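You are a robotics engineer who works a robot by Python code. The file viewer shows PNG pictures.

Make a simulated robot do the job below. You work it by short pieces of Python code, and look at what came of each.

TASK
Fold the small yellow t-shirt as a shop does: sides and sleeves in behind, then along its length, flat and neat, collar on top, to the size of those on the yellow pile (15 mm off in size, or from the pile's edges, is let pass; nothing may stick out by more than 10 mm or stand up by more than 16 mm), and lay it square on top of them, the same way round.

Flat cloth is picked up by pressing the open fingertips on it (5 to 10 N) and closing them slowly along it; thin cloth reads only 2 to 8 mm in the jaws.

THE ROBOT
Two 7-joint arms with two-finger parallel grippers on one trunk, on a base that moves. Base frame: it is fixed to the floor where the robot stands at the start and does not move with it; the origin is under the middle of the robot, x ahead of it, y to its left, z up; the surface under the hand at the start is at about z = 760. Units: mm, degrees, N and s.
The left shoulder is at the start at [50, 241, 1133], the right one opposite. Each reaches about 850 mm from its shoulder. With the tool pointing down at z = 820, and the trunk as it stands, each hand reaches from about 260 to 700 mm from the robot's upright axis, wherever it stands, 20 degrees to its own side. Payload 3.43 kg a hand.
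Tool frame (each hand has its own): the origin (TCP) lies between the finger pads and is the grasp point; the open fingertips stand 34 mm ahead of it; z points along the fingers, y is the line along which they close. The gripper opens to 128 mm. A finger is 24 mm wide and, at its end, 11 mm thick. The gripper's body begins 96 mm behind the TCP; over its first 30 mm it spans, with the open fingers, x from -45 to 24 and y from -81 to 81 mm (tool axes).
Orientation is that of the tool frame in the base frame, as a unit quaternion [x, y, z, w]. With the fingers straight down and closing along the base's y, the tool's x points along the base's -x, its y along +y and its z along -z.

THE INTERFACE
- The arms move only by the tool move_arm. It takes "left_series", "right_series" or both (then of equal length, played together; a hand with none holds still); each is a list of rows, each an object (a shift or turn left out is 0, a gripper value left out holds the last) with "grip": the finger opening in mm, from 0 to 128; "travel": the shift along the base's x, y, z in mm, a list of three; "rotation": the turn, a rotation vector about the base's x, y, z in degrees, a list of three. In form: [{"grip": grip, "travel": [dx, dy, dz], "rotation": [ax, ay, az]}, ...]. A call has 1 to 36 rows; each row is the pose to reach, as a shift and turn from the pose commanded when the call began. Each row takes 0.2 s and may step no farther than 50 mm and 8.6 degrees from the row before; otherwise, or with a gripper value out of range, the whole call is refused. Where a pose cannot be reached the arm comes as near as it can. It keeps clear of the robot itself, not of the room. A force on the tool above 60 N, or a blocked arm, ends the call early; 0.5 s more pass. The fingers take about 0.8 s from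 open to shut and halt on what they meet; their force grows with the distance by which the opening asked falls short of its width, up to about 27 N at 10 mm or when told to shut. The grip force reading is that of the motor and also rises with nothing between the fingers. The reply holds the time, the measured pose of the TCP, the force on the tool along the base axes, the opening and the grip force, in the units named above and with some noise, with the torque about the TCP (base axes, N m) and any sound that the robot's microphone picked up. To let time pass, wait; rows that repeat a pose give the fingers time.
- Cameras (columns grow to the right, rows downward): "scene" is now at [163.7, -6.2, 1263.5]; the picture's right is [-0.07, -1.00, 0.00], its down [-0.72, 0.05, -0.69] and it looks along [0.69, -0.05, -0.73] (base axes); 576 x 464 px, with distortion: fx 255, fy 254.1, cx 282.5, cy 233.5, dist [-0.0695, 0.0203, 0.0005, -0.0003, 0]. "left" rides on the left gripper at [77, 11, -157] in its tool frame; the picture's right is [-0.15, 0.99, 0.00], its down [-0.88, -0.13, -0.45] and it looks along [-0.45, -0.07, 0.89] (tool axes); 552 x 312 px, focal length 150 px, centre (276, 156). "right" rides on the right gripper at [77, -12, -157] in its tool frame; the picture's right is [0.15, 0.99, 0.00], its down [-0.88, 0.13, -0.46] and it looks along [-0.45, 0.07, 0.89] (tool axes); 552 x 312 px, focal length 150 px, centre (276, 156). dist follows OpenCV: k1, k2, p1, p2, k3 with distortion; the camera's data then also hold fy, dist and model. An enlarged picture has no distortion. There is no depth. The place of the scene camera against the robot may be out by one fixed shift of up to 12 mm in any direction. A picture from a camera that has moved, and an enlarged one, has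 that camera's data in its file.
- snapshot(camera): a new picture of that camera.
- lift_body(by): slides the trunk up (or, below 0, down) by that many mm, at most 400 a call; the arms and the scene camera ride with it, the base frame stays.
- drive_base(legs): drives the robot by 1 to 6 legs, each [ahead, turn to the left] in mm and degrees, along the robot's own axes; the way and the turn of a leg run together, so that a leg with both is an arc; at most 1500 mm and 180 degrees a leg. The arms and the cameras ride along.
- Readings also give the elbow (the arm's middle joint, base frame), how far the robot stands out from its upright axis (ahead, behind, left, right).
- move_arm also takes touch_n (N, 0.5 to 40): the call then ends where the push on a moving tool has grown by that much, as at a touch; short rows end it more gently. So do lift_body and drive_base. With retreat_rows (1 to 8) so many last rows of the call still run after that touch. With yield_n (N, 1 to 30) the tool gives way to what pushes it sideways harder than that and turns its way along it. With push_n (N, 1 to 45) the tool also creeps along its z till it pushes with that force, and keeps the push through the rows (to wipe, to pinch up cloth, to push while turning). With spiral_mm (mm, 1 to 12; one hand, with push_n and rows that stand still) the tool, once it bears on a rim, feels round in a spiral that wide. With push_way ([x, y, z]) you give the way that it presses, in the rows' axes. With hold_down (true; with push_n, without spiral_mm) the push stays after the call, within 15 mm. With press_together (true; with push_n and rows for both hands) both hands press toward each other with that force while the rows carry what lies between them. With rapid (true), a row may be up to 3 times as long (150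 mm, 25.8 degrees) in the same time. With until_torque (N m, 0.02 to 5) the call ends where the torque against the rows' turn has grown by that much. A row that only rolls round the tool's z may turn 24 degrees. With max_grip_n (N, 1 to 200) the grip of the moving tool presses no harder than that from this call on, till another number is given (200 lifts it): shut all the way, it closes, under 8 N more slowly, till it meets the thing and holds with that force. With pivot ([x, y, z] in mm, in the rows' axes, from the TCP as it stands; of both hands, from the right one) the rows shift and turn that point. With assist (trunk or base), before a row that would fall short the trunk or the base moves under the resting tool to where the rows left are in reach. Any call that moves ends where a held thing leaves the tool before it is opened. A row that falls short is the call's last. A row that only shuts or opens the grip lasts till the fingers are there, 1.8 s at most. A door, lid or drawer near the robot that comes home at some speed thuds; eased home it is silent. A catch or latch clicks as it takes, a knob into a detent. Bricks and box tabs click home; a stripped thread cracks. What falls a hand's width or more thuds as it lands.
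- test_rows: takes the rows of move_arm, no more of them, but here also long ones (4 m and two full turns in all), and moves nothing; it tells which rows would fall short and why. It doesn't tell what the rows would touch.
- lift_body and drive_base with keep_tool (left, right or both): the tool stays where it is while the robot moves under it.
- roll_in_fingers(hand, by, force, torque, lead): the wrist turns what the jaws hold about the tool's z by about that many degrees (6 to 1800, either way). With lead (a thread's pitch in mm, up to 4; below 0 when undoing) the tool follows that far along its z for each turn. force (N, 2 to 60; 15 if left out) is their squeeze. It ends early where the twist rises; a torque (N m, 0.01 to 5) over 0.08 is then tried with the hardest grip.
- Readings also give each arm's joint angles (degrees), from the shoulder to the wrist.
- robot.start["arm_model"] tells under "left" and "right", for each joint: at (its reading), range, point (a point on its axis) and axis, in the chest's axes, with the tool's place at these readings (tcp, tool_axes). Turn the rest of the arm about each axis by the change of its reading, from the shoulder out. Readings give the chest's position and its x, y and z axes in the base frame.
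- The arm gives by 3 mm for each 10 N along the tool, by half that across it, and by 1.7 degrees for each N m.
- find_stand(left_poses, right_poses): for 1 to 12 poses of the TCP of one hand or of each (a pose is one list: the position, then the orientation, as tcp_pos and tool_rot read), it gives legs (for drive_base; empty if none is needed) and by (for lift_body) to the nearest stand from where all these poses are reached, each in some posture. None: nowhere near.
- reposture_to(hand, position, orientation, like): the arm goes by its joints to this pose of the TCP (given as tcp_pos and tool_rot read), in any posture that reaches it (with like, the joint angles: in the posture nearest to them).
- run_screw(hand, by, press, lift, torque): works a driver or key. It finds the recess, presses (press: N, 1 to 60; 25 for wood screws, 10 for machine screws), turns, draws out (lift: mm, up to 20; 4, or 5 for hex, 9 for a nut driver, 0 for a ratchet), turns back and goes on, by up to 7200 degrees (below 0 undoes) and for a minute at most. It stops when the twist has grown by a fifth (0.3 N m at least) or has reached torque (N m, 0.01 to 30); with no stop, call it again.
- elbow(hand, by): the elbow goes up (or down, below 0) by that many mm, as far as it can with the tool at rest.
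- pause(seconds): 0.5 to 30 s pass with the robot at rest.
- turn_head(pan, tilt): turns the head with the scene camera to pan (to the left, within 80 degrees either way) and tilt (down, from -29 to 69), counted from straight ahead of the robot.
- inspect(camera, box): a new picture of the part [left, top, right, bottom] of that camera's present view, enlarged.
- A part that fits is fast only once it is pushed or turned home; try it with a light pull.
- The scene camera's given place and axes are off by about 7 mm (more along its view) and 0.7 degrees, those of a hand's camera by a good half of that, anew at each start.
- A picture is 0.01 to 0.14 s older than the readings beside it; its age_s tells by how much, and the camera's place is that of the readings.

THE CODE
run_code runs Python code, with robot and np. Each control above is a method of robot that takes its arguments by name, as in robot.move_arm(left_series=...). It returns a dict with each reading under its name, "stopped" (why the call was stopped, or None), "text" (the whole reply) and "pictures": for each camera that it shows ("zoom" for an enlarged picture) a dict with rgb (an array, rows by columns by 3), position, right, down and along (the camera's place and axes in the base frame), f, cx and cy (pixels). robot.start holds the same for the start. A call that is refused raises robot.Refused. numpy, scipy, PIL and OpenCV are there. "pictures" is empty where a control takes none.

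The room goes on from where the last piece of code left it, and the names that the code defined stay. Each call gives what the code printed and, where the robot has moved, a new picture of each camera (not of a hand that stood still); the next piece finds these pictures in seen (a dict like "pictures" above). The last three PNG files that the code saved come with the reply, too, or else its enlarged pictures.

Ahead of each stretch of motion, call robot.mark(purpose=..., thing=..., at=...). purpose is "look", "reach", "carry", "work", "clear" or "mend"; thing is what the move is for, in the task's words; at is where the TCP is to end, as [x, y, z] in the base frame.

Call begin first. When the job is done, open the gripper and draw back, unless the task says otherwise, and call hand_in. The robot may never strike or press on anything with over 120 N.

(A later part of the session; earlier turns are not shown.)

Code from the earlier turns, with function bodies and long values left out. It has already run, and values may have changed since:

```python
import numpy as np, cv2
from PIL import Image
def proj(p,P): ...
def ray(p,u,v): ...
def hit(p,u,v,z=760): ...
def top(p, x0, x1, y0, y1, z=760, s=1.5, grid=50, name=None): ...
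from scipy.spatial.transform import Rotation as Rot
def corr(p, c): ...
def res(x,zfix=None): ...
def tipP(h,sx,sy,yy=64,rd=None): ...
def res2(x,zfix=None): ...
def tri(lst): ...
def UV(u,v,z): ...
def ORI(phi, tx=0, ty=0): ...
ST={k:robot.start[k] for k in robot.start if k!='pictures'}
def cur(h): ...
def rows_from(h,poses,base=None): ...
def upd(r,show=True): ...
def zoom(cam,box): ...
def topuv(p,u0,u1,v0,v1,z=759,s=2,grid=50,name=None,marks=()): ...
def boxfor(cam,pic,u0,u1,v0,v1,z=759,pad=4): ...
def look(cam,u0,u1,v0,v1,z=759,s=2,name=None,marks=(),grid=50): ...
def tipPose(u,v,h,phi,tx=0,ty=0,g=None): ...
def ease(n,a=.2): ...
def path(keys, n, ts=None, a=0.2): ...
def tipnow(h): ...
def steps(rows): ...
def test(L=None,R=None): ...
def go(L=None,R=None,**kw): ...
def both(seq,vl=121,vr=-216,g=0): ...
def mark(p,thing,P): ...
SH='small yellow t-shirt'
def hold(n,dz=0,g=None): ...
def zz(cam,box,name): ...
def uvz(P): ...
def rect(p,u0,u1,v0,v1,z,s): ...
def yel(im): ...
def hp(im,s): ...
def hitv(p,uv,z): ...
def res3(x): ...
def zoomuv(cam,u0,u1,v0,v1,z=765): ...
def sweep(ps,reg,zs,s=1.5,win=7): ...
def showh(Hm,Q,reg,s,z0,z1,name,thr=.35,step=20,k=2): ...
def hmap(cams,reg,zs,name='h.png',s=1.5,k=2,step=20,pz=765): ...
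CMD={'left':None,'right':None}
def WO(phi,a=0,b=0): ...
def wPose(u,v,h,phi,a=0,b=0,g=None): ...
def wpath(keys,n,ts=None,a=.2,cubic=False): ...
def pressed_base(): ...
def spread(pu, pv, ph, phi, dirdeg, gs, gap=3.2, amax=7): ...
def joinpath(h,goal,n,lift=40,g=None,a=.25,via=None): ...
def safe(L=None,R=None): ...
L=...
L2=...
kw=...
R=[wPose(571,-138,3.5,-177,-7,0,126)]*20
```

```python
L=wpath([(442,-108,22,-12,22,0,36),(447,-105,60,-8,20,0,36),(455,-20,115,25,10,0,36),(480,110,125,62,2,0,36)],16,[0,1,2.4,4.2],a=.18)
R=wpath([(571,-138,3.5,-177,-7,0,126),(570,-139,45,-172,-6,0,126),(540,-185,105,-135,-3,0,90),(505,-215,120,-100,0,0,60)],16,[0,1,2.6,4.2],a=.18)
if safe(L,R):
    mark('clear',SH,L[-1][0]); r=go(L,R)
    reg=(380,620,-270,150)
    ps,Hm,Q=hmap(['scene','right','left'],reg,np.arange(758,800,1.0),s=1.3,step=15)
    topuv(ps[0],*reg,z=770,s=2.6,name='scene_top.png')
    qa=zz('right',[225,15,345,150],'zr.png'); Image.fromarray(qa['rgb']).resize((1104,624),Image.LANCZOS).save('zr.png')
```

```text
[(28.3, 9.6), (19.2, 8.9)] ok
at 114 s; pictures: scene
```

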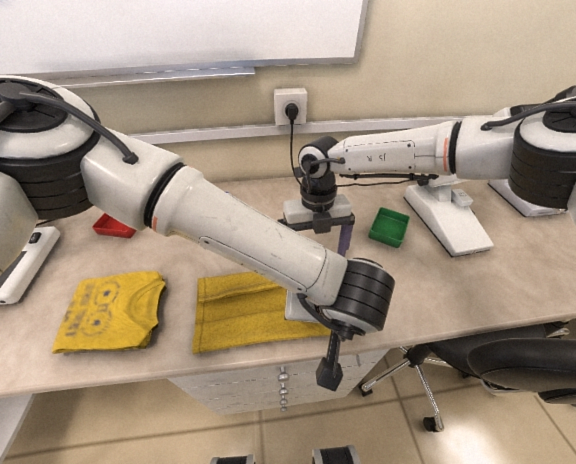

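```python
L=wpath([(442,-108,22,-12,22,0,36),(447,-105,60,-10,20,0,36),(455,-20,115,0,10,0,36),(470,100,130,10,2,0,36)],14,[0,1,2.4,4.2],a=.18)
R=wpath([(571,-138,3.5,-177,-7,0,126),(570,-139,45,-177,-6,0,126),(558,-170,105,-177,-3,0,90),(545,-200,125,-177,0,0,50)],14,[0,1,2.6,4.2],a=.18)
if safe(L,R):
    mark('clear',SH,L[-1][0]); r=go(L,R)
    reg=(380,620,-270,150)
    ps,Hm,Q=hmap(['scene','right','left'],reg,np.arange(758,800,1.0),s=1.3,step=15)
    topuv(ps[0],*reg,z=770,s=2.6,name='scene_top.png')
    topuv(ps[1],*reg,z=770,s=2.6,name='right_top.png')
```

```text
[(32.4, 4.4), (17.7, 0.7)] ok
t 117.4 stopped: None
left uvz [467.1 100.9 924.8] F [-1.1 -0.6  0.9] open 35.5 ff 0.1 q [107.3, 37.6, -104.5, 115.5, -81.0, 80.7, -90.7]
right uvz [ 545.3 -200.3  918.8] F [-2.6  1.2 -0.6] open 49.2 ff 0.0 q [111.4, 30.8, -116.5, 91.2, -71.2, 75.3, 46.7]
["left joints allow a turn about the tool's z of: [80.0, -280.0]", "right joints allow a turn about the tool's z of: [140.0, -220.0]"]
tips [468.2 101.  130.8] [ 545.2 -200.2  124.8]
at 117 s; pictures: scene, right, left, h.png, scene_top.png, right_top.png
```

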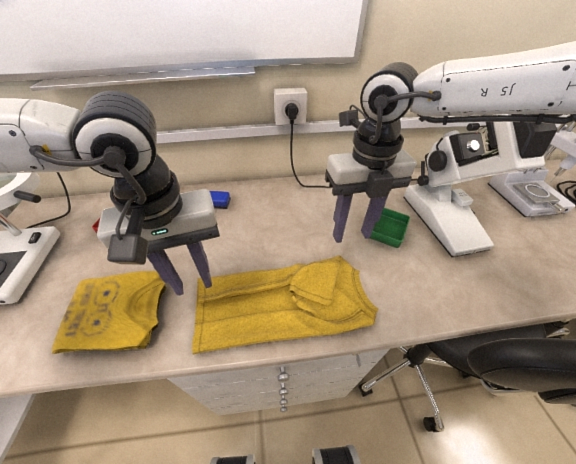

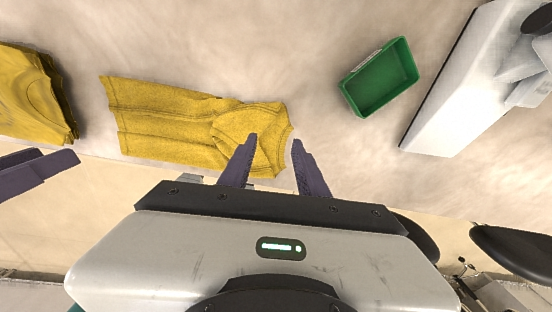

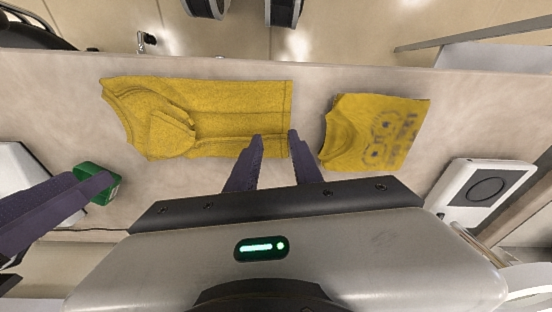

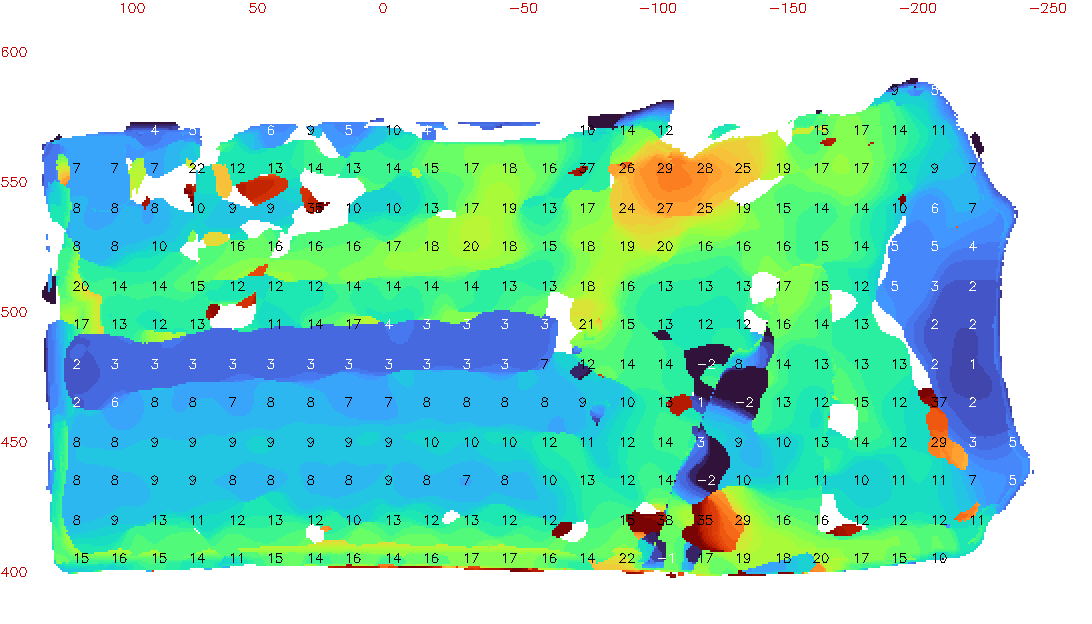

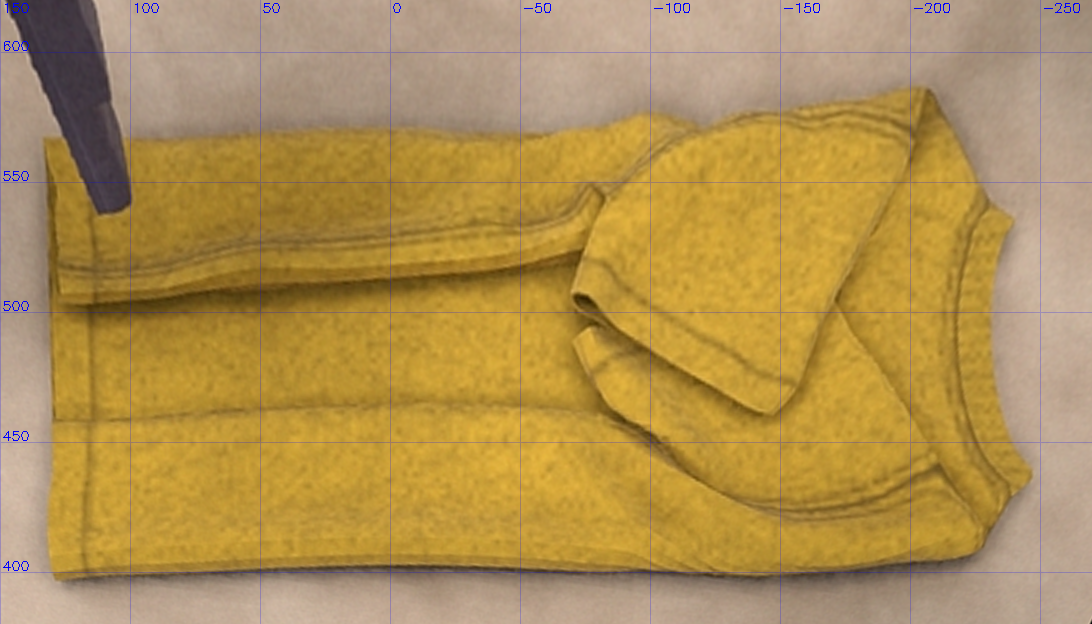

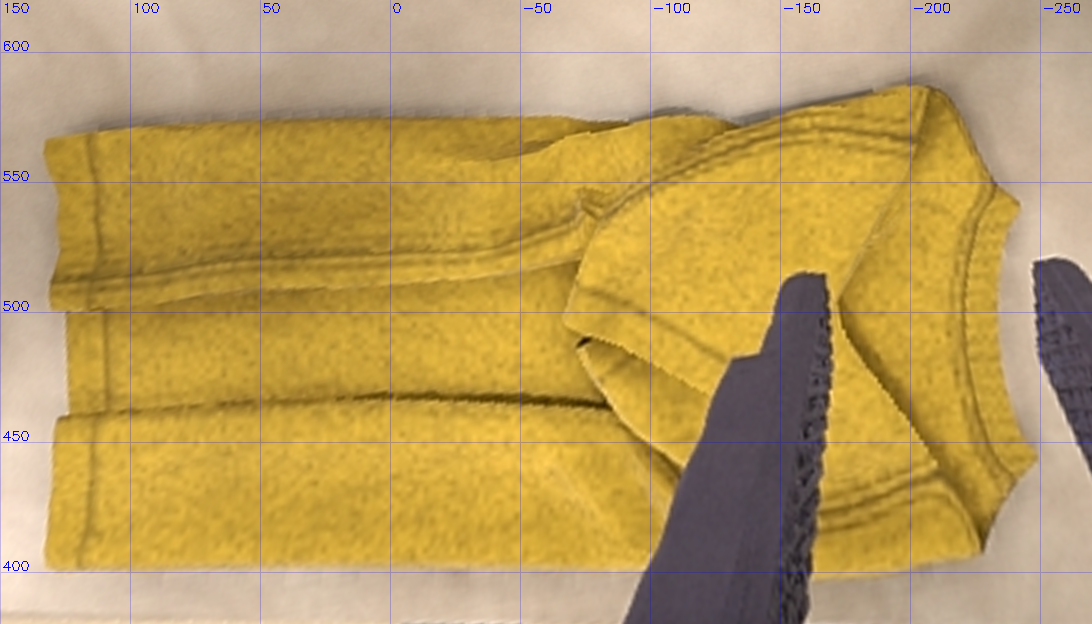

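```python
reg=(385,605,-260,-20)
ps,Hm,Q=hmap(['scene','left'],reg,np.arange(758,802,1.0),s=2,step=10)
Image.fromarray(ps[1]['rgb']).resize((1104,624),Image.LANCZOS).save('zl.png')
Image.fromarray(ps[0]['rgb']).resize((1152,922),Image.LANCZOS).save('zs.png')
```

```text
at 117 s; pictures: h.png, zl.png, zs.png
```

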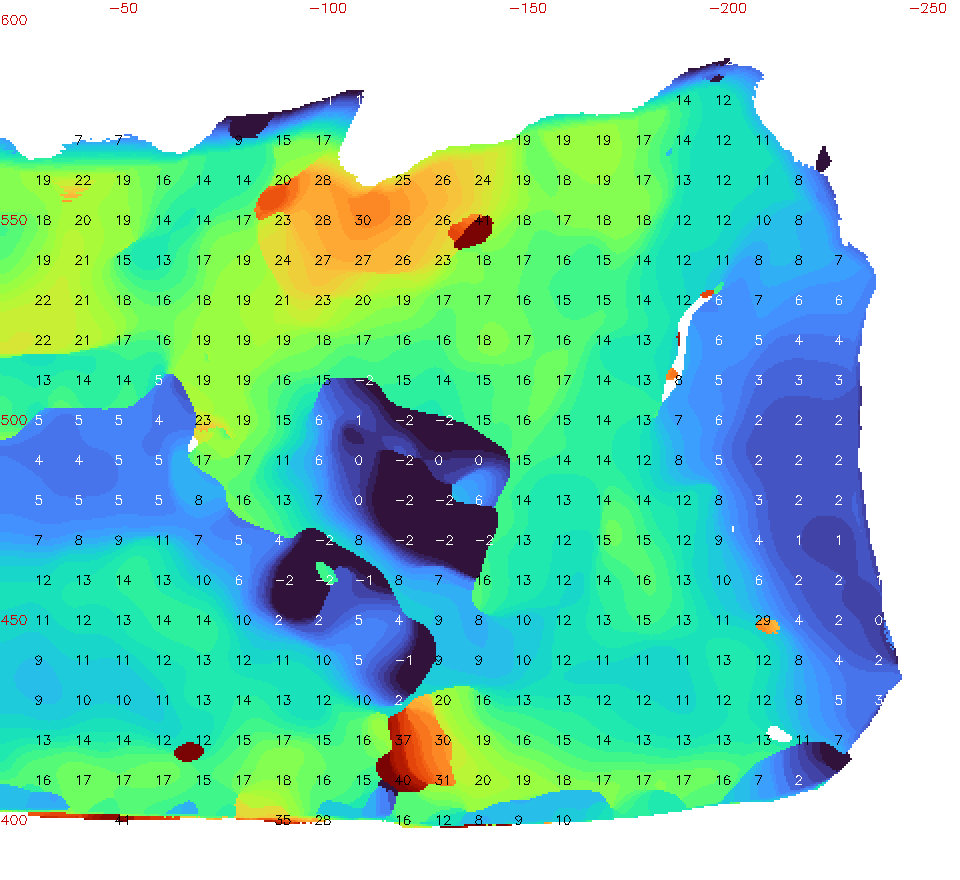

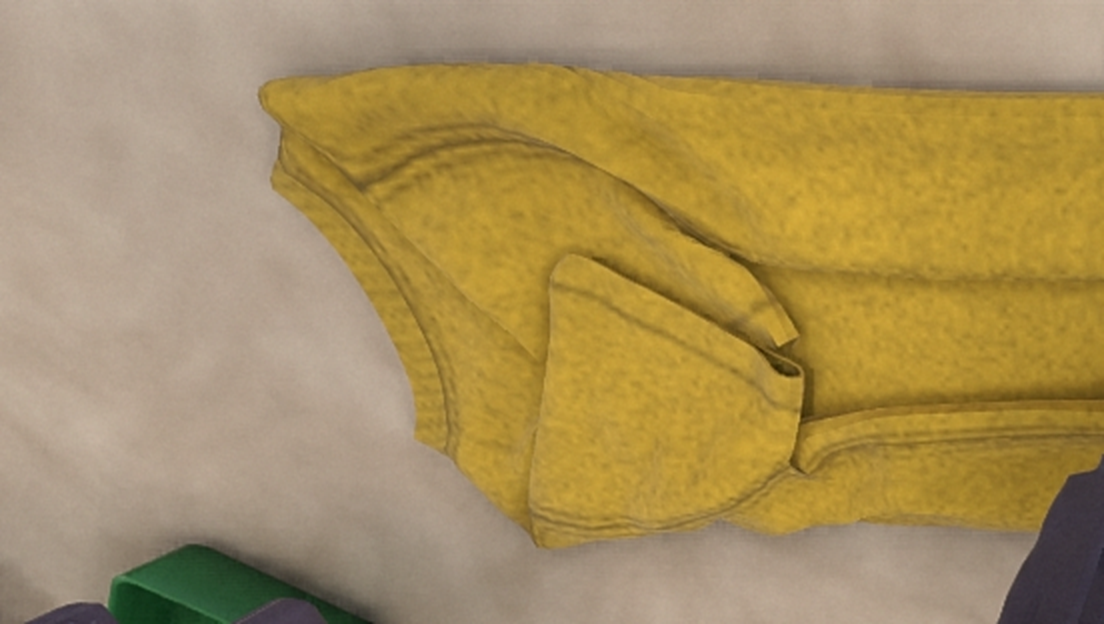

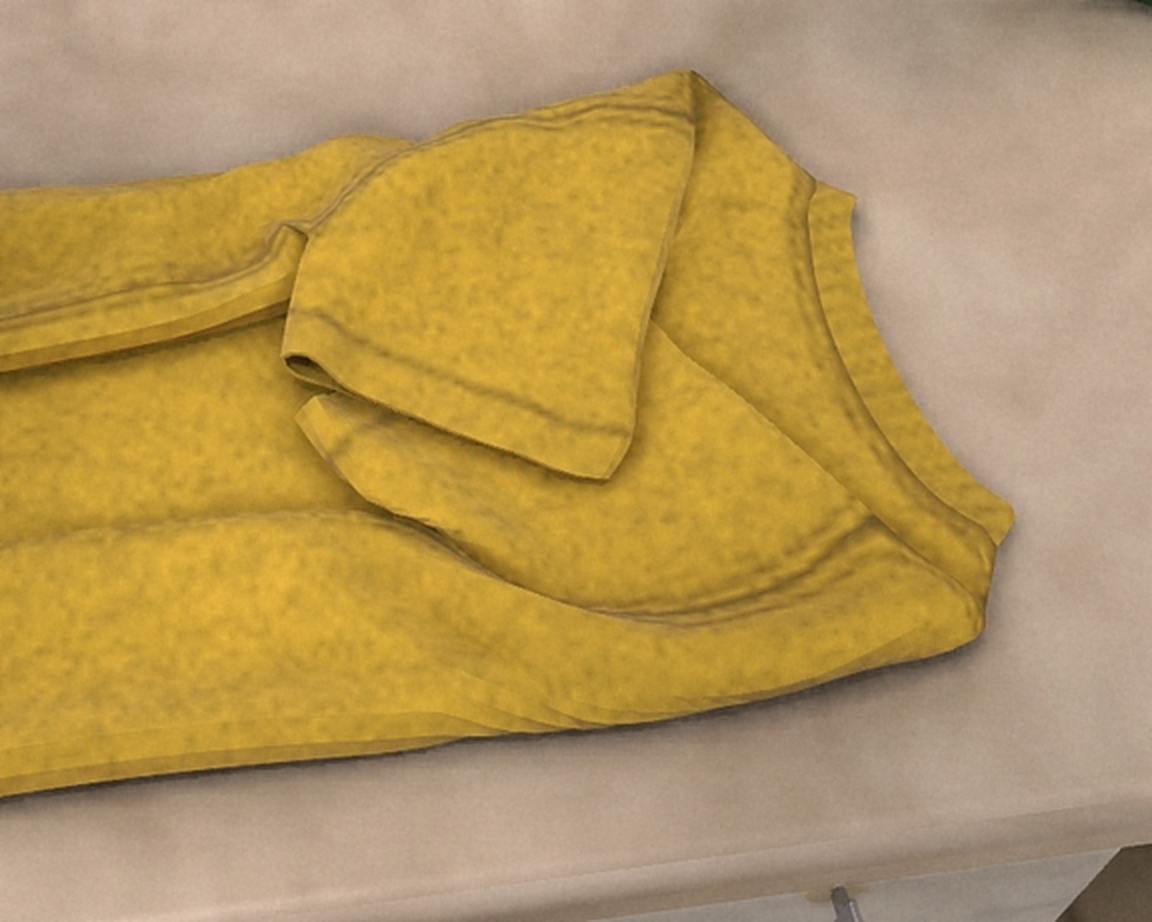

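```python
def corners(pose):
    P,R,g=pose
    return np.array([uvz(P+R.apply([sx*12,sy*(g/2+5.5),34])) for sy in(-1,1) for sx in(-1,1)])
for ty in(-4,4): print(ty,corners(tipPose(586,-152,13.6,-160,15,ty,76)).tolist())
```

```text
-4 [[561.0, -114.9, 7.6], [582.8, -107.0, 13.8], [589.2, -197.0, 13.4], [611.0, -189.1, 19.6]]
4 [[559.5, -115.5, 13.4], [581.3, -107.5, 19.6], [590.7, -196.5, 7.6], [612.5, -188.5, 13.8]]
at 117 s; pictures: none, as the robot has not moved
```

```python
keys=[(545,-200,125,-177,0,0,50),(585,-165,70,-165,10,3,76),(592,-153,30,-160,15,4,76),(588,-152,13.6,-160,15,4,76),(574,-150,13.4,-160,15,4,76),(560,-148,13.6,-160,15,4,76),(556,-148,28,-160,14,4,76),(552,-140,75,-165,8,2,60)]
R=path(keys,24,[0,1.4,2.5,3.4,4.7,6,6.7,7.7],a=.12)
if safe(None,R):
    mark('mend',SH,R[-8][0]); r=go(None,R)
    reg=(385,605,-260,-20)
    ps,Hm,Q=hmap(['scene','left','right'],reg,np.arange(758,802,1.0),s=2,step=10)
    topuv(ps[0],*reg,z=770,s=4,grid=25,name='scene_top.png'); topuv(ps[2],*reg,z=770,s=4,grid=25,name='right_top.png')
```

```text
[(18.8, 4.1)] ok
t 122.7 stopped: None
left uvz [467.1 100.6 924.7] F [-1.2 -0.3  0.6] open 35.5 ff 0.1 q [107.3, 37.6, -104.5, 115.5, -81.0, 80.7, -90.7]
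right uvz [ 548.1 -142.3  868.4] F [-1.7 -0.9 -0.8] open 61.0 ff 0.0 q [106.5, 27.0, -117.5, 96.6, -81.4, 62.0, 46.4]
["right joints allow a turn about the tool's z of: [140.0, -220.0]"]
tips [468.2 100.8 130.7] [ 552.4 -139.9   74.8]
at 123 s; pictures: scene, right, h.png, scene_top.png, right_top.png
```

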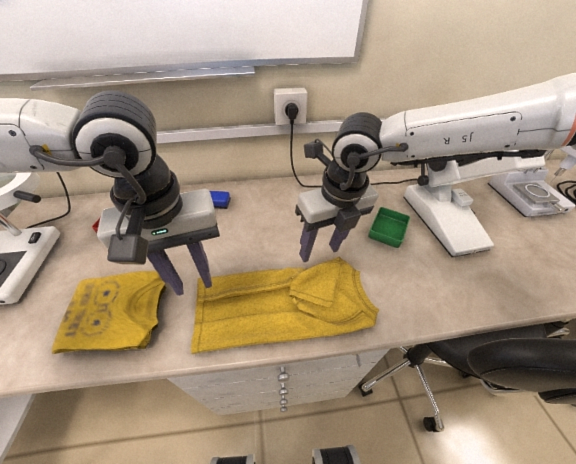

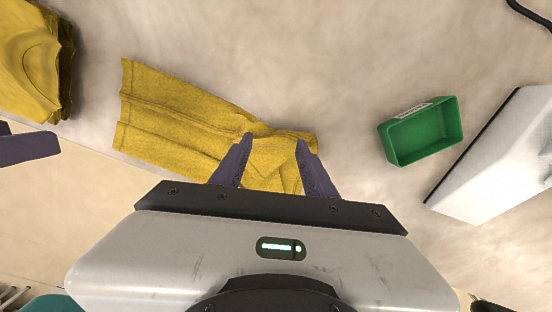

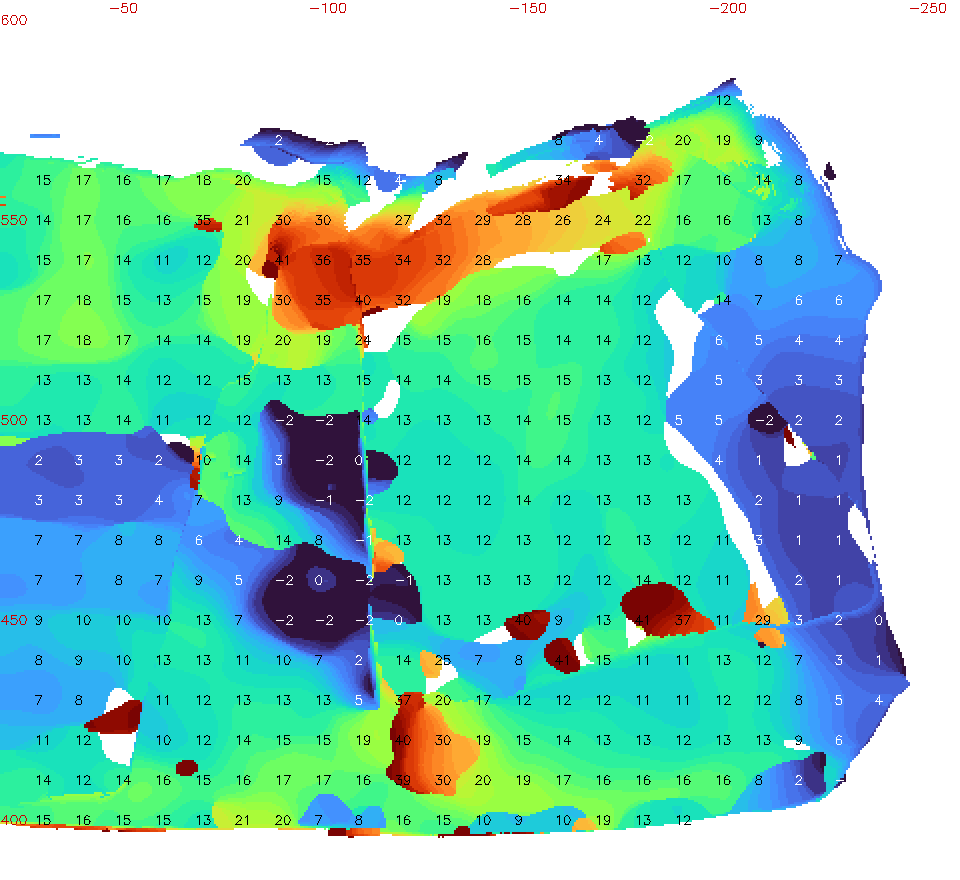

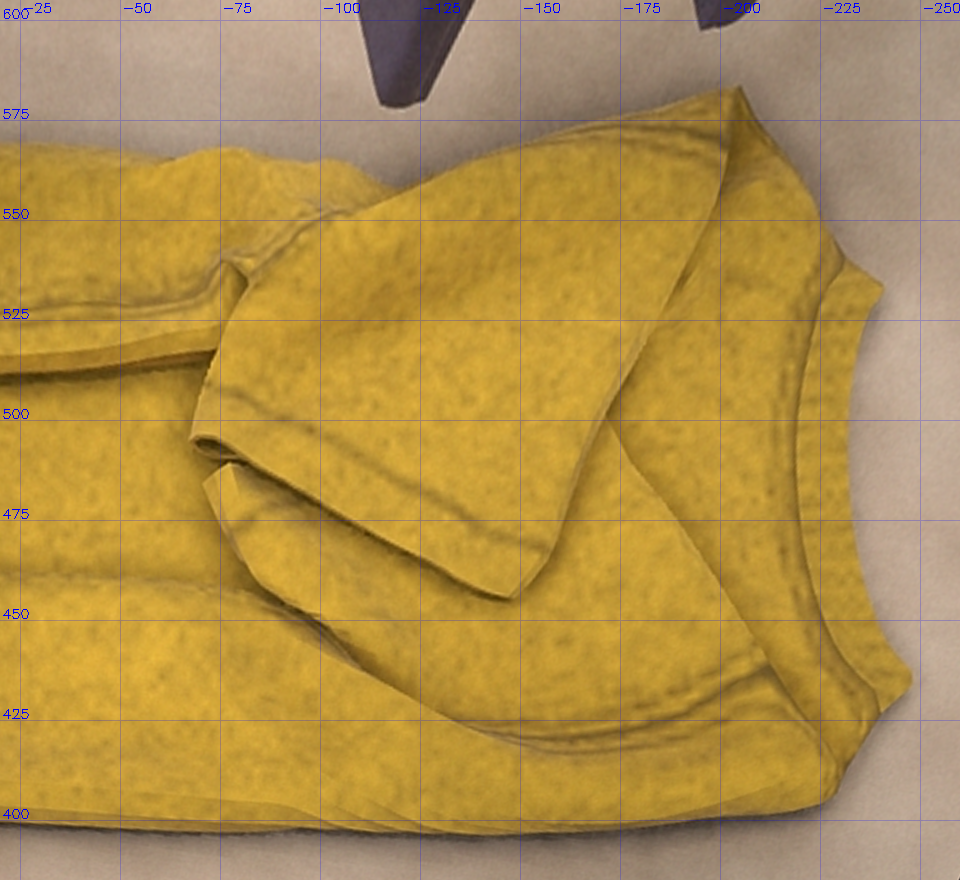

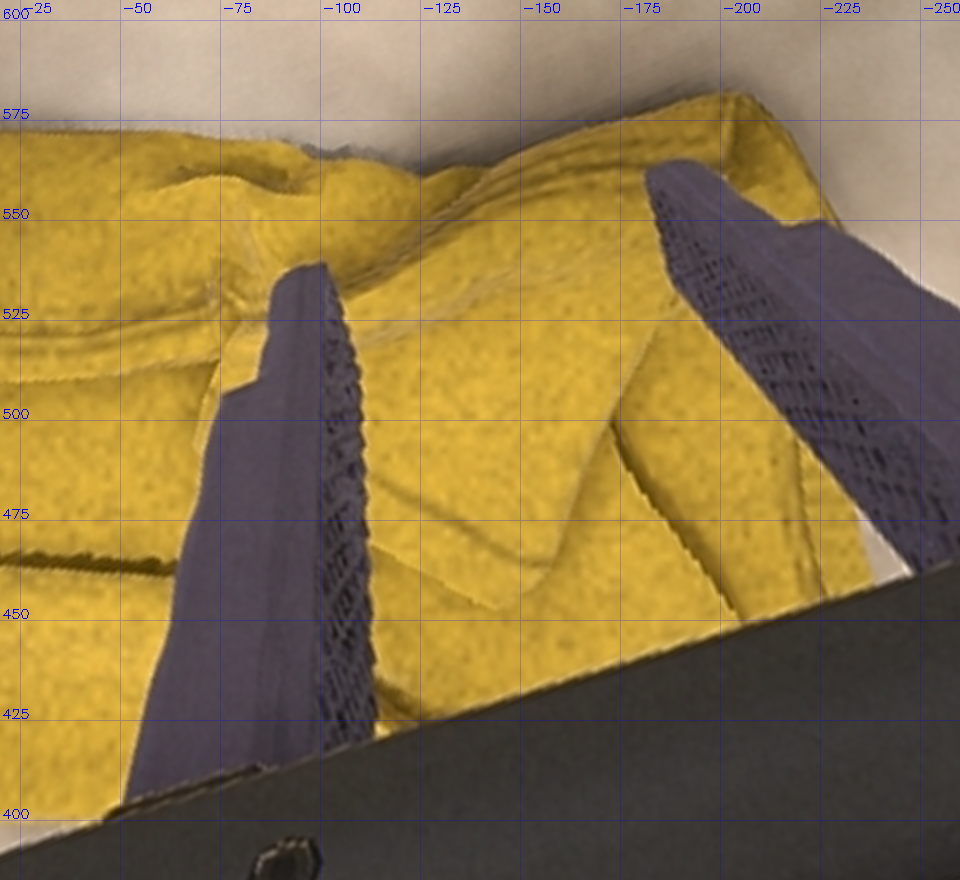

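```python
CMD['right']=cur('right') if CMD['right'] is None else CMD['right']
R=path([(552,-140,75,-165,8,2,60),(551,-143,55,-178,2,2.5,110),(550.5,-144.5,30,-184.5,0,2.5,127),(550.5,-144.5,3.2,-184.5,0,2.5,127)],18,[0,1,2,3],a=.2)
print(corners(R[-1]).tolist())
L=wpath([(470,100,130,10,2,0,36),(462,-10,115,5,16,0,15),(484,-120,70,-3,27,0,0),(506,-147,34,-5,28,0,0)],18,[0,1.5,3,4],a=.16)
L2=wpath([(506,-147,34,-5,28,0,0),(511,-148,22,-5,28,0,0),(509,-148,12.4,-5,28,0,0),(494,-147,12.4,-5,27,0,0),(478,-146,12.4,-5,26,0,0),(474,-145,30,-5,25,0,0)],16,[0,.8,1.6,3,4.4,5.4],a=.12)
if safe(L,R):
    mark('mend',SH,L[-1][0]); r=go(L,R)
    if safe(L2):
        mark('mend',SH,L2[-1][0]); r=go(L2)
    p=look('right',480,620,-260,-40,z=770,s=4,grid=25); qc=zz('left',[170,80,400,200],'zl.png')
```

```text
[[543.9, -74.8, 6.2], [567.9, -76.7, 6.2], [533.1, -212.3, 0.2], [557.1, -214.2, 0.2]]
[(24.0, 2.9), (5.5, 3.1)] ok
t 126.6 stopped: None
left uvz [ 488.8 -146.4  824.7] F [-0.  -0.1  3.7] open 0.0 ff 21.2 q [97.2, -13.4, -114.7, 88.2, -109.8, 72.8, -72.5]
right uvz [ 551.1 -145.5  799.2] F [-3.4  1.1  2.5] open 125.4 ff 0.2 q [98.4, 21.0, -120.9, 85.1, -77.5, 61.4, 59.3]
["left joints allow a turn about the tool's z of: [100.0, -280.0]", "right joints allow a turn about the tool's z of: [120.0, -230.0]"]
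tips [ 504.6 -146.2   34.6] [ 551.3 -144.2    5.2]
[(7.3, 0.4)] ok
t 130.2 stopped: None
left uvz [ 458.5 -144.3  822. ] F [-0.  -0.2  1.4] open 0.0 ff 21.6 q [97.0, -13.5, -113.6, 91.8, -108.2, 74.2, -70.1]
right uvz [ 551.2 -145.5  799.1] F [-3.6  1.5  2.9] open 125.4 ff 0.0 q [98.5, 21.0, -121.0, 85.1, -77.5, 61.4, 59.4]
["left joints allow a turn about the tool's z of: [100.0, -280.0]"]
tips [ 473.  -144.    31.2] [ 551.4 -144.3    5.1]
at 130 s; pictures: scene, right, left, right_top.png, zl.png
```

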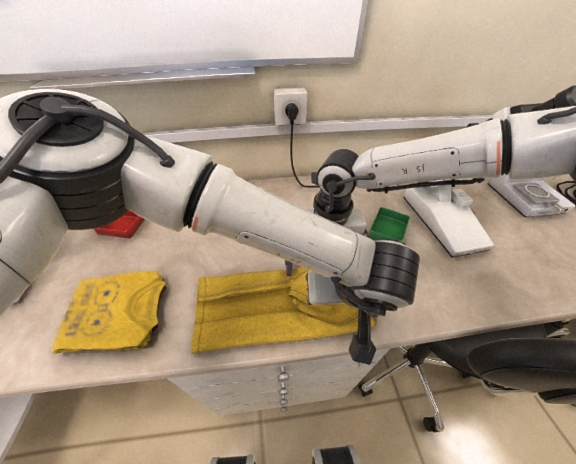

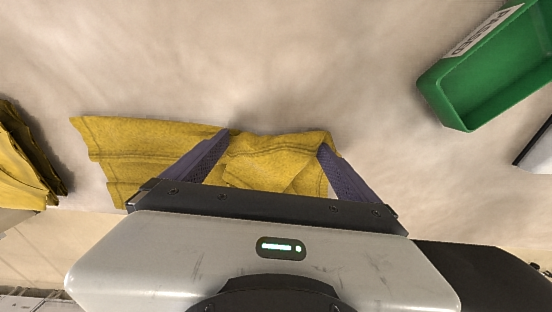

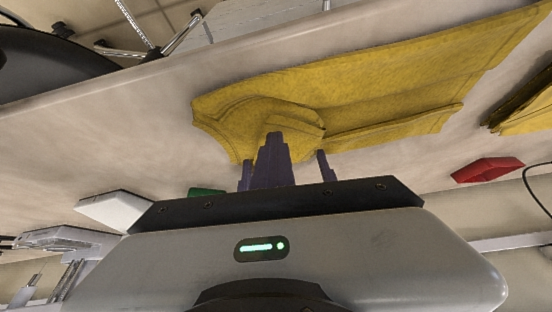

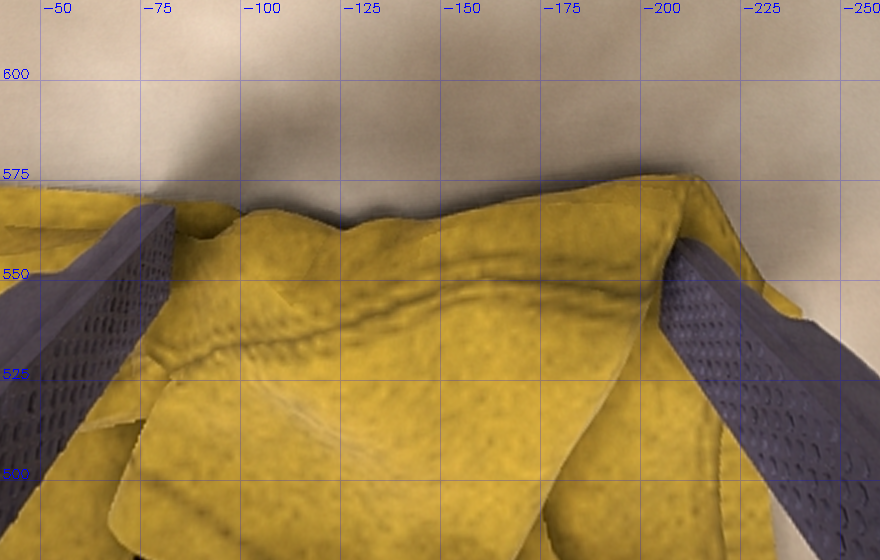

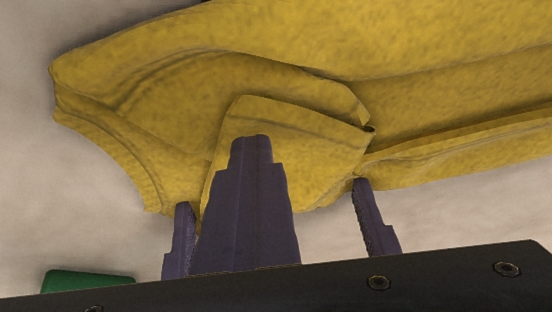

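```python
L=wpath([(474,-145,30,-5,25,0,0),(455,-135,48,-10,18,0,20),(428,-120,42,-20,10,0,26),(425,-118,17,-22,8,0,26)],12,[0,1,2,3],a=.22)
R=wpath([(550.5,-144.5,3.2,-184.5,0,-2.5*0,127),(550,-141,42,-184,-2,0,120),(548,-124,48,-180,-4,0,30),(547,-118,30,-177,-4,0,20)],12,[0,1,2.2,3],a=.22)
R=[(p[0],p[1],127 if i<3 else p[2]) for i,p in enumerate(R)]
R=R+[wPose(547,-118,h,-177,-4,0,20) for h in (27,24,21,18)]
L=L+[L[-1]]*4
if safe(L,R):
    mark('mend',SH,R[-1][0]); r=go(L,R)
    r=upd(robot.move_arm(left_series=hold(8),right_series=hold(8),push_n=8)); print(tipnow('left'),tipnow('right'))
    qa=zz('right',[170,70,400,200],'zr.png'); qc=zz('left',[170,70,400,200],'zl.png')
```

```text
[(10.8, 4.9), (13.7, 2.5)] ok
t 134.2 stopped: None
left uvz [ 419.5 -117.1  811.7] F [-1.5 -0.1  2.9] open 25.9 ff 0.1 q [94.1, -5.6, -109.6, 94.4, -95.6, 72.1, -96.6]
right uvz [ 549.8 -117.8  811.6] F [-1.3 -0.2  1. ] open 17.8 ff 0.1 q [97.4, 14.8, -117.9, 78.1, -73.2, 69.0, 51.0]
["left joints allow a turn about the tool's z of: [70.0, -270.0]", "right joints allow a turn about the tool's z of: [130.0, -220.0]"]
tips [ 424.3 -116.9   18.1] [ 547.4 -117.9   17.7]
t 136.2 stopped: None
left uvz [ 419.9 -116.8  802.4] F [-1.1 -0.5  3.6] open 25.9 ff 0.1 q [93.1, -5.9, -110.5, 93.8, -96.5, 71.3, -96.5]
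right uvz [ 549.7 -117.8  799.6] F [-1.8 -1.2  6.7] open 20.7 ff 0.0 q [96.0, 14.4, -118.3, 77.4, -74.0, 68.0, 50.9]
[ 424.79356342 -116.65975719    8.75032448] [ 547.32876502 -117.96472523    5.68504465]
at 136 s; pictures: scene, right, left, zr.png, zl.png
```

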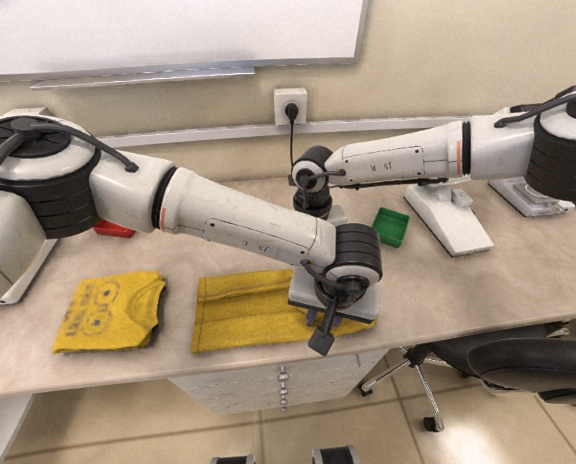

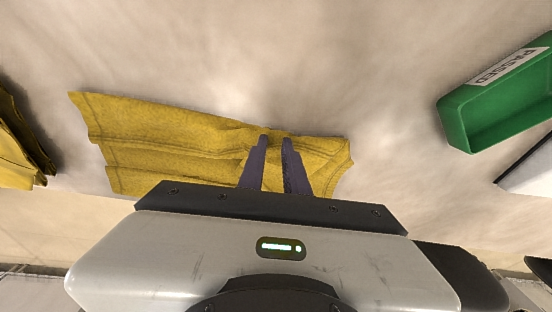

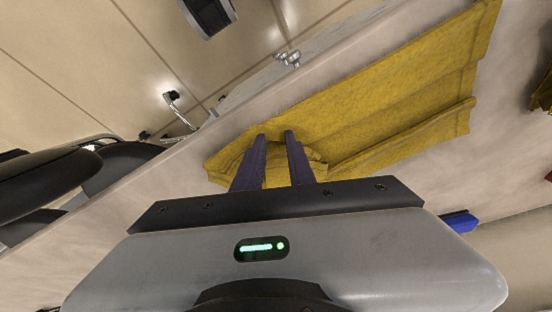

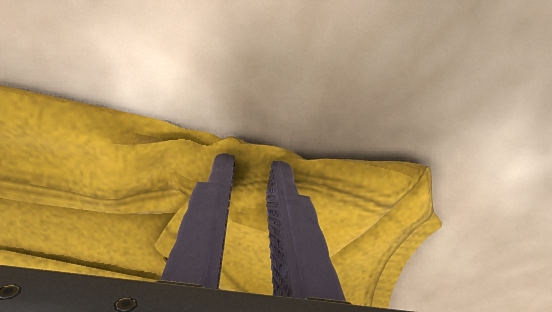

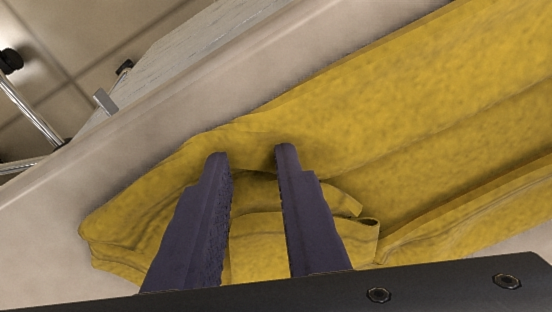

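```python
for h in('left','right'):
    P,R_=cur(h); CMD[h]=(P-np.array([0,0,2.5]),R_)
L=wpath([(425,-118,7,-22,8,0,26),(426,-116,45,-20,8,0,26),(430,-20,100,-8,7,0,34),(432,105,105,0,6,0,36)],14,[0,1,2.4,4.2],a=.18)
R=wpath([(547,-118,4,-177,-4,0,20),(547,-118,45,-177,-4,0,20),(548,-85,95,-177,-2,0,34),(548,-30,120,-177,0,0,36)],14,[0,1,2.6,4.2],a=.18)
if safe(L,R):
    mark('reach',SH,L[-1][0]); r=go(L,R)
    reg=(380,610,-265,150)
    ps,Hm,Q=hmap(['scene','right','left'],reg,np.arange(759,800,1.0),s=1.3,step=15)
    topuv(ps[0],*reg,z=770,s=2.6,name='scene_top.png')
    topuv(ps[1],*reg,z=770,s=2.6,name='right_top.png')
```

```text
[(35.6, 3.8), (14.9, 0.6)] ok
t 139.6 stopped: None
left uvz [428.2 104.5 902. ] F [ 0.2 -1.   1.2] open 35.9 ff 0.0 q [106.4, 39.9, -106.6, 127.6, -89.4, 77.7, -89.9]
right uvz [547.5 -30.  914.1] F [-2.  -0.4  0.4] open 36.6 ff 0.1 q [106.2, 5.1, -110.3, 75.9, -68.9, 76.6, 58.3]
["left joints allow a turn about the tool's z of: [80.0, -260.0]", "right joints allow a turn about the tool's z of: [130.0, -230.0]"]
tips [431.6 104.5 108.2] [547.3 -29.9 120.1]
at 140 s; pictures: scene, right, left, h.png, scene_top.png, right_top.png
```

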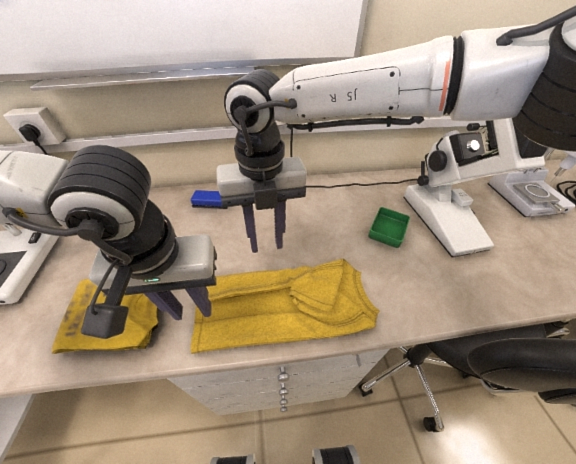

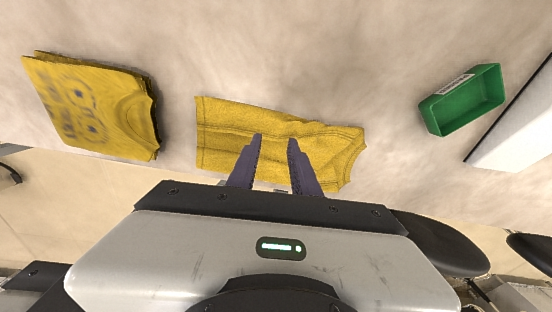

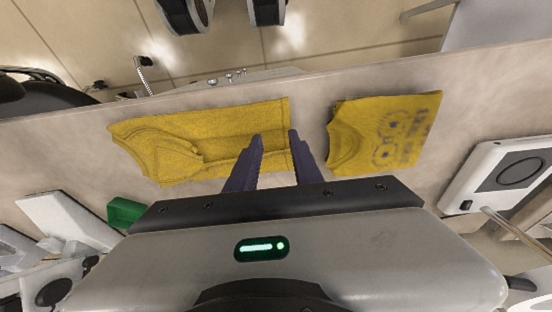

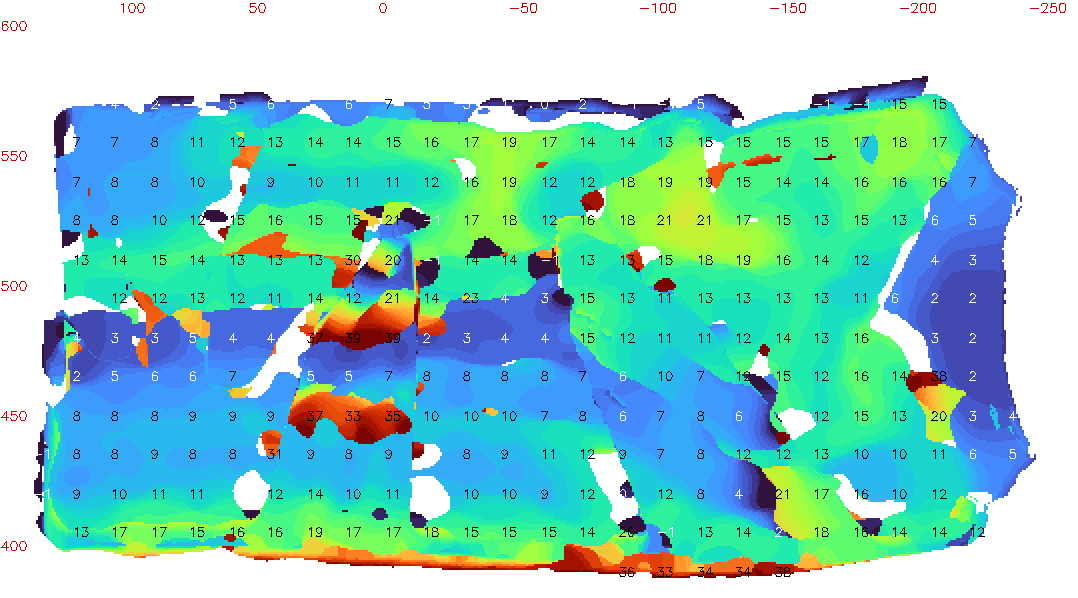

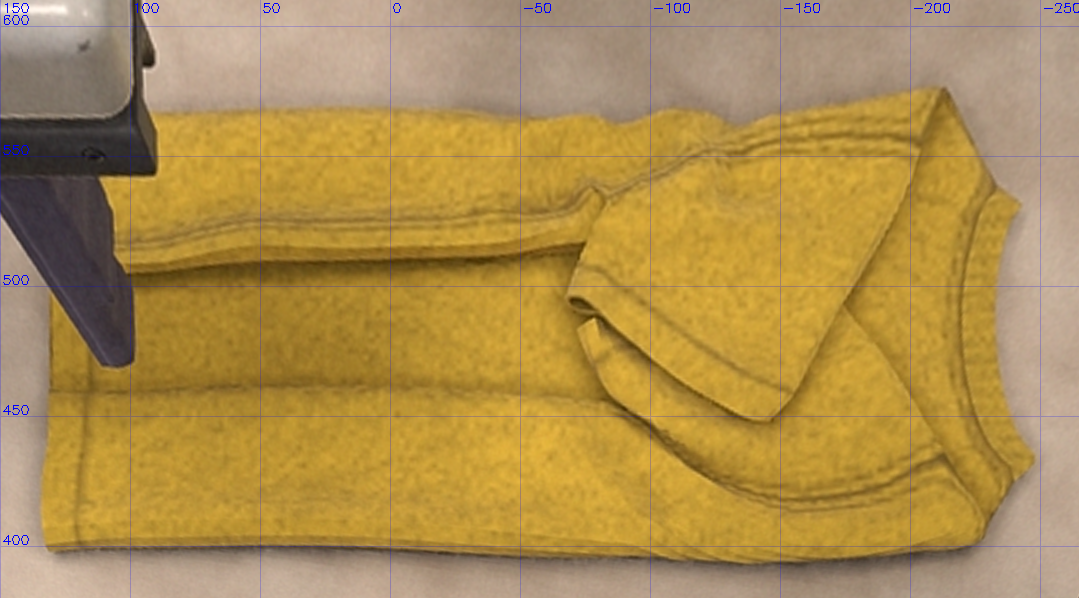

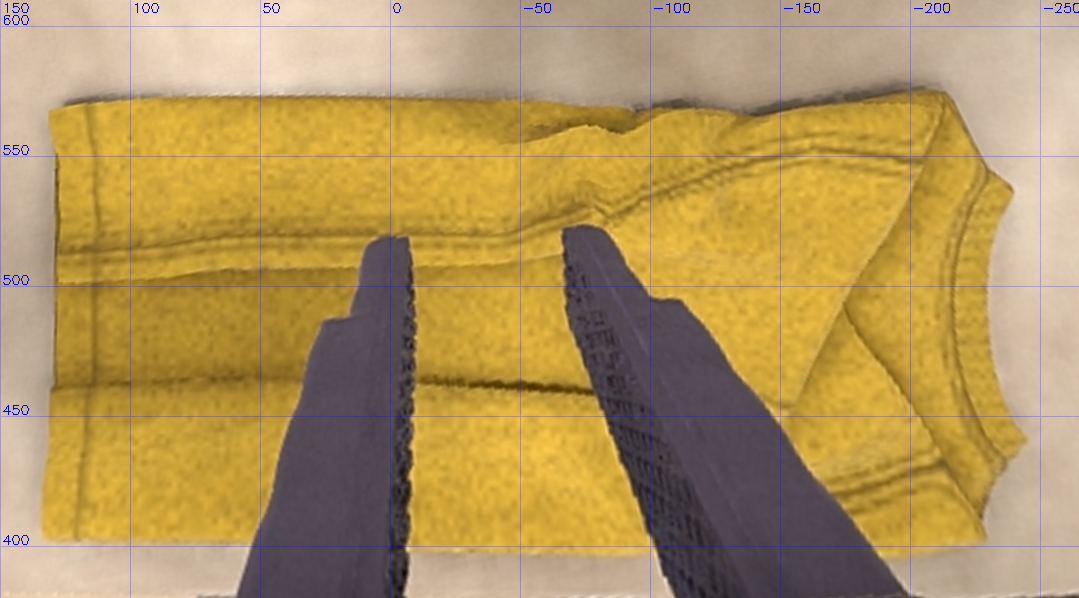

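```python
L=wpath([(432,105,105,0,6,0,36),(427,111,45,0,5,0,30),(426,111.5,10,0,5,0,30)],12,[0,1.3,2],a=.22)
R=wpath([(548,-30,120,-177,0,0,36),(545,70,90,-180,-2,0,30),(543,107,40,-180,-2,0,30),(543,109.5,10,-180,-2,0,30)],12,[0,1,1.7,2.3],a=.22)
if safe(L,R):
    mark('reach',SH,R[-1][0]); r=go(L,R)
    rows=[{'travel':[0,0,-2]},{'travel':[0,0,-4]}]+hold(5,-4)
    r=upd(robot.move_arm(left_series=rows,right_series=rows,push_n=8)); print(tipnow('left'),tipnow('right'))
    look('left',380,480,60,160,z=766,s=5,grid=25);look('right',500,600,60,160,z=766,s=5,grid=25)
```

```text
[(10.6, 0.2), (26.0, 1.1)] right hand would fall short: row 7, 8, 9, 10, 11, 12 (row 7: the arm would meet the robot's body; short by 12.0 mm and 0.0 degrees; no clear posture reaches the last pose from here; it does with the base 200.0 mm ahead and 0.0 to the left and the trunk moved by -300.0; it does with the tool turned by [15.0, 3.0, -1.0] degrees about the base axes; with assist the robot looks for a place from which the rows are in reach)
at 140 s; pictures: scene
```

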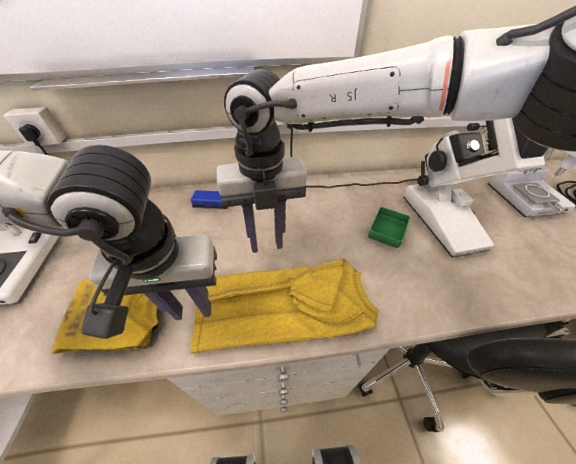

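```python
bx,by,bh=ST['robot x, y, heading']
def emu(poses,turn,back=6):
    Rz=Rot.from_euler('z',-turn,degrees=True); c=np.array([bx,by,0]); f=np.array([np.cos(np.radians(bh+turn/2)),np.sin(np.radians(bh+turn/2)),0])
    return [(Rz.apply(P-(c-back*f))+c,Rz*R_,g) for P,R_,g in poses]
def tst(Lp,Rp,turn):
    t=robot.test_rows(left_series=rows_from('left',emu(Lp,turn),CMD['left']),right_series=rows_from('right',emu(Rp,turn),CMD['right']))['text']
    print(turn,[l[:150] for l in t.split('\n')])
for turn in (4,6,8,10,13):
    Lp=[wPose(426,111,40,0,5,0,30),wPose(426,111,5,0,5,0,30),wPose(426,135,55,0,5,20,0),wPose(426,40,125,0,5,10,0),wPose(426,-90,120,0,6,0,0),wPose(426,-170,28,0,6,0,0),wPose(426,-180,28,0,6,-15,0)]
    Rp=[wPose(543,100,40,-180,-2,0,30),wPose(543,109.5,5,-180,-2,0,30),wPose(543,135,55,-180,-2,20,0),wPose(543,40,125,-180,-2,10,0),wPose(543,-90,120,-180,-2,0,0),wPose(543,-170,28,-180,-2,0,0),wPose(543,-180,28,-180,-2,-15,0)]
    tst(Lp,Rp,turn)
```

```text
4 ['every row is in reach']
6 ["left hand would fall short: row 6 (row 6: the arm would meet the robot's body; short by 18.0 mm and 0.0 degrees; another posture of the arm reaches th"]
8 ["left hand would fall short: row 6 (row 6: the arm would meet the robot's body; short by 34.0 mm and 0.0 degrees; another posture of the arm reaches th"]
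10 ["left hand would fall short: row 6 (row 6: the arm would meet the robot's body; short by 51.0 mm and 0.0 degrees; another posture of the arm reaches th"]
13 ["left hand would fall short: row 6, 7 (row 6: the arm would meet the robot's body; short by 75.0 mm and 0.0 degrees; another posture of the arm reaches"]
at 140 s; pictures: scene
```

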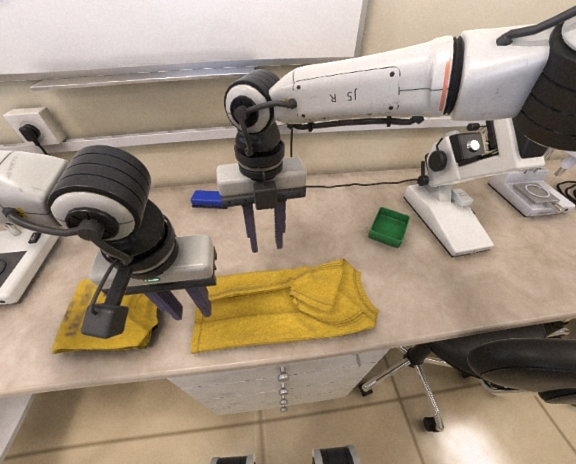

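```python
for turn in (2,3,5): tst(Lp,Rp,turn)
mark('reach',SH,wPose(543,109.5,5,-180)[0])
r=upd(robot.drive_base(legs=[[-6,4.3]])); print(r['robot x, y, heading']); CMD={'left':None,'right':None}
print(tipnow('left'),tipnow('right'))
reg=(380,610,-265,150)
look('scene',*reg,z=770,s=2.6); look('right',*reg,z=770,s=2.6);
```

```text
2 ["right hand would fall short: row 2 (row 2: the arm would meet the robot's body; short by 36.0 mm and 0.0 degrees; another posture of the arm reaches t"]
3 ["right hand would fall short: row 2 (row 2: the arm would meet the robot's body; short by 21.0 mm and 0.0 degrees; another posture of the arm reaches t"]
5 ['every row is in reach']
t 140.5 stopped: None
left uvz [413.2 132.1 901.8] F [-0.6 -0.1  1.4] open 35.9 ff 0.0 q [106.4, 39.9, -106.6, 127.5, -89.5, 77.7, -90.0]
right uvz [541.4   6.6 913.4] F [-1.1 -0.7 -0.5] open 36.6 ff 0.1 q [106.4, 5.3, -110.4, 76.7, -69.3, 76.1, 58.9]
[52.0, 4.0, 11.1]
[416.65473141 132.35589354 107.97336494] [541.50752891   6.63677362 119.40033997]
at 141 s; pictures: scene, right, left, scene_top.png, right_top.png
```

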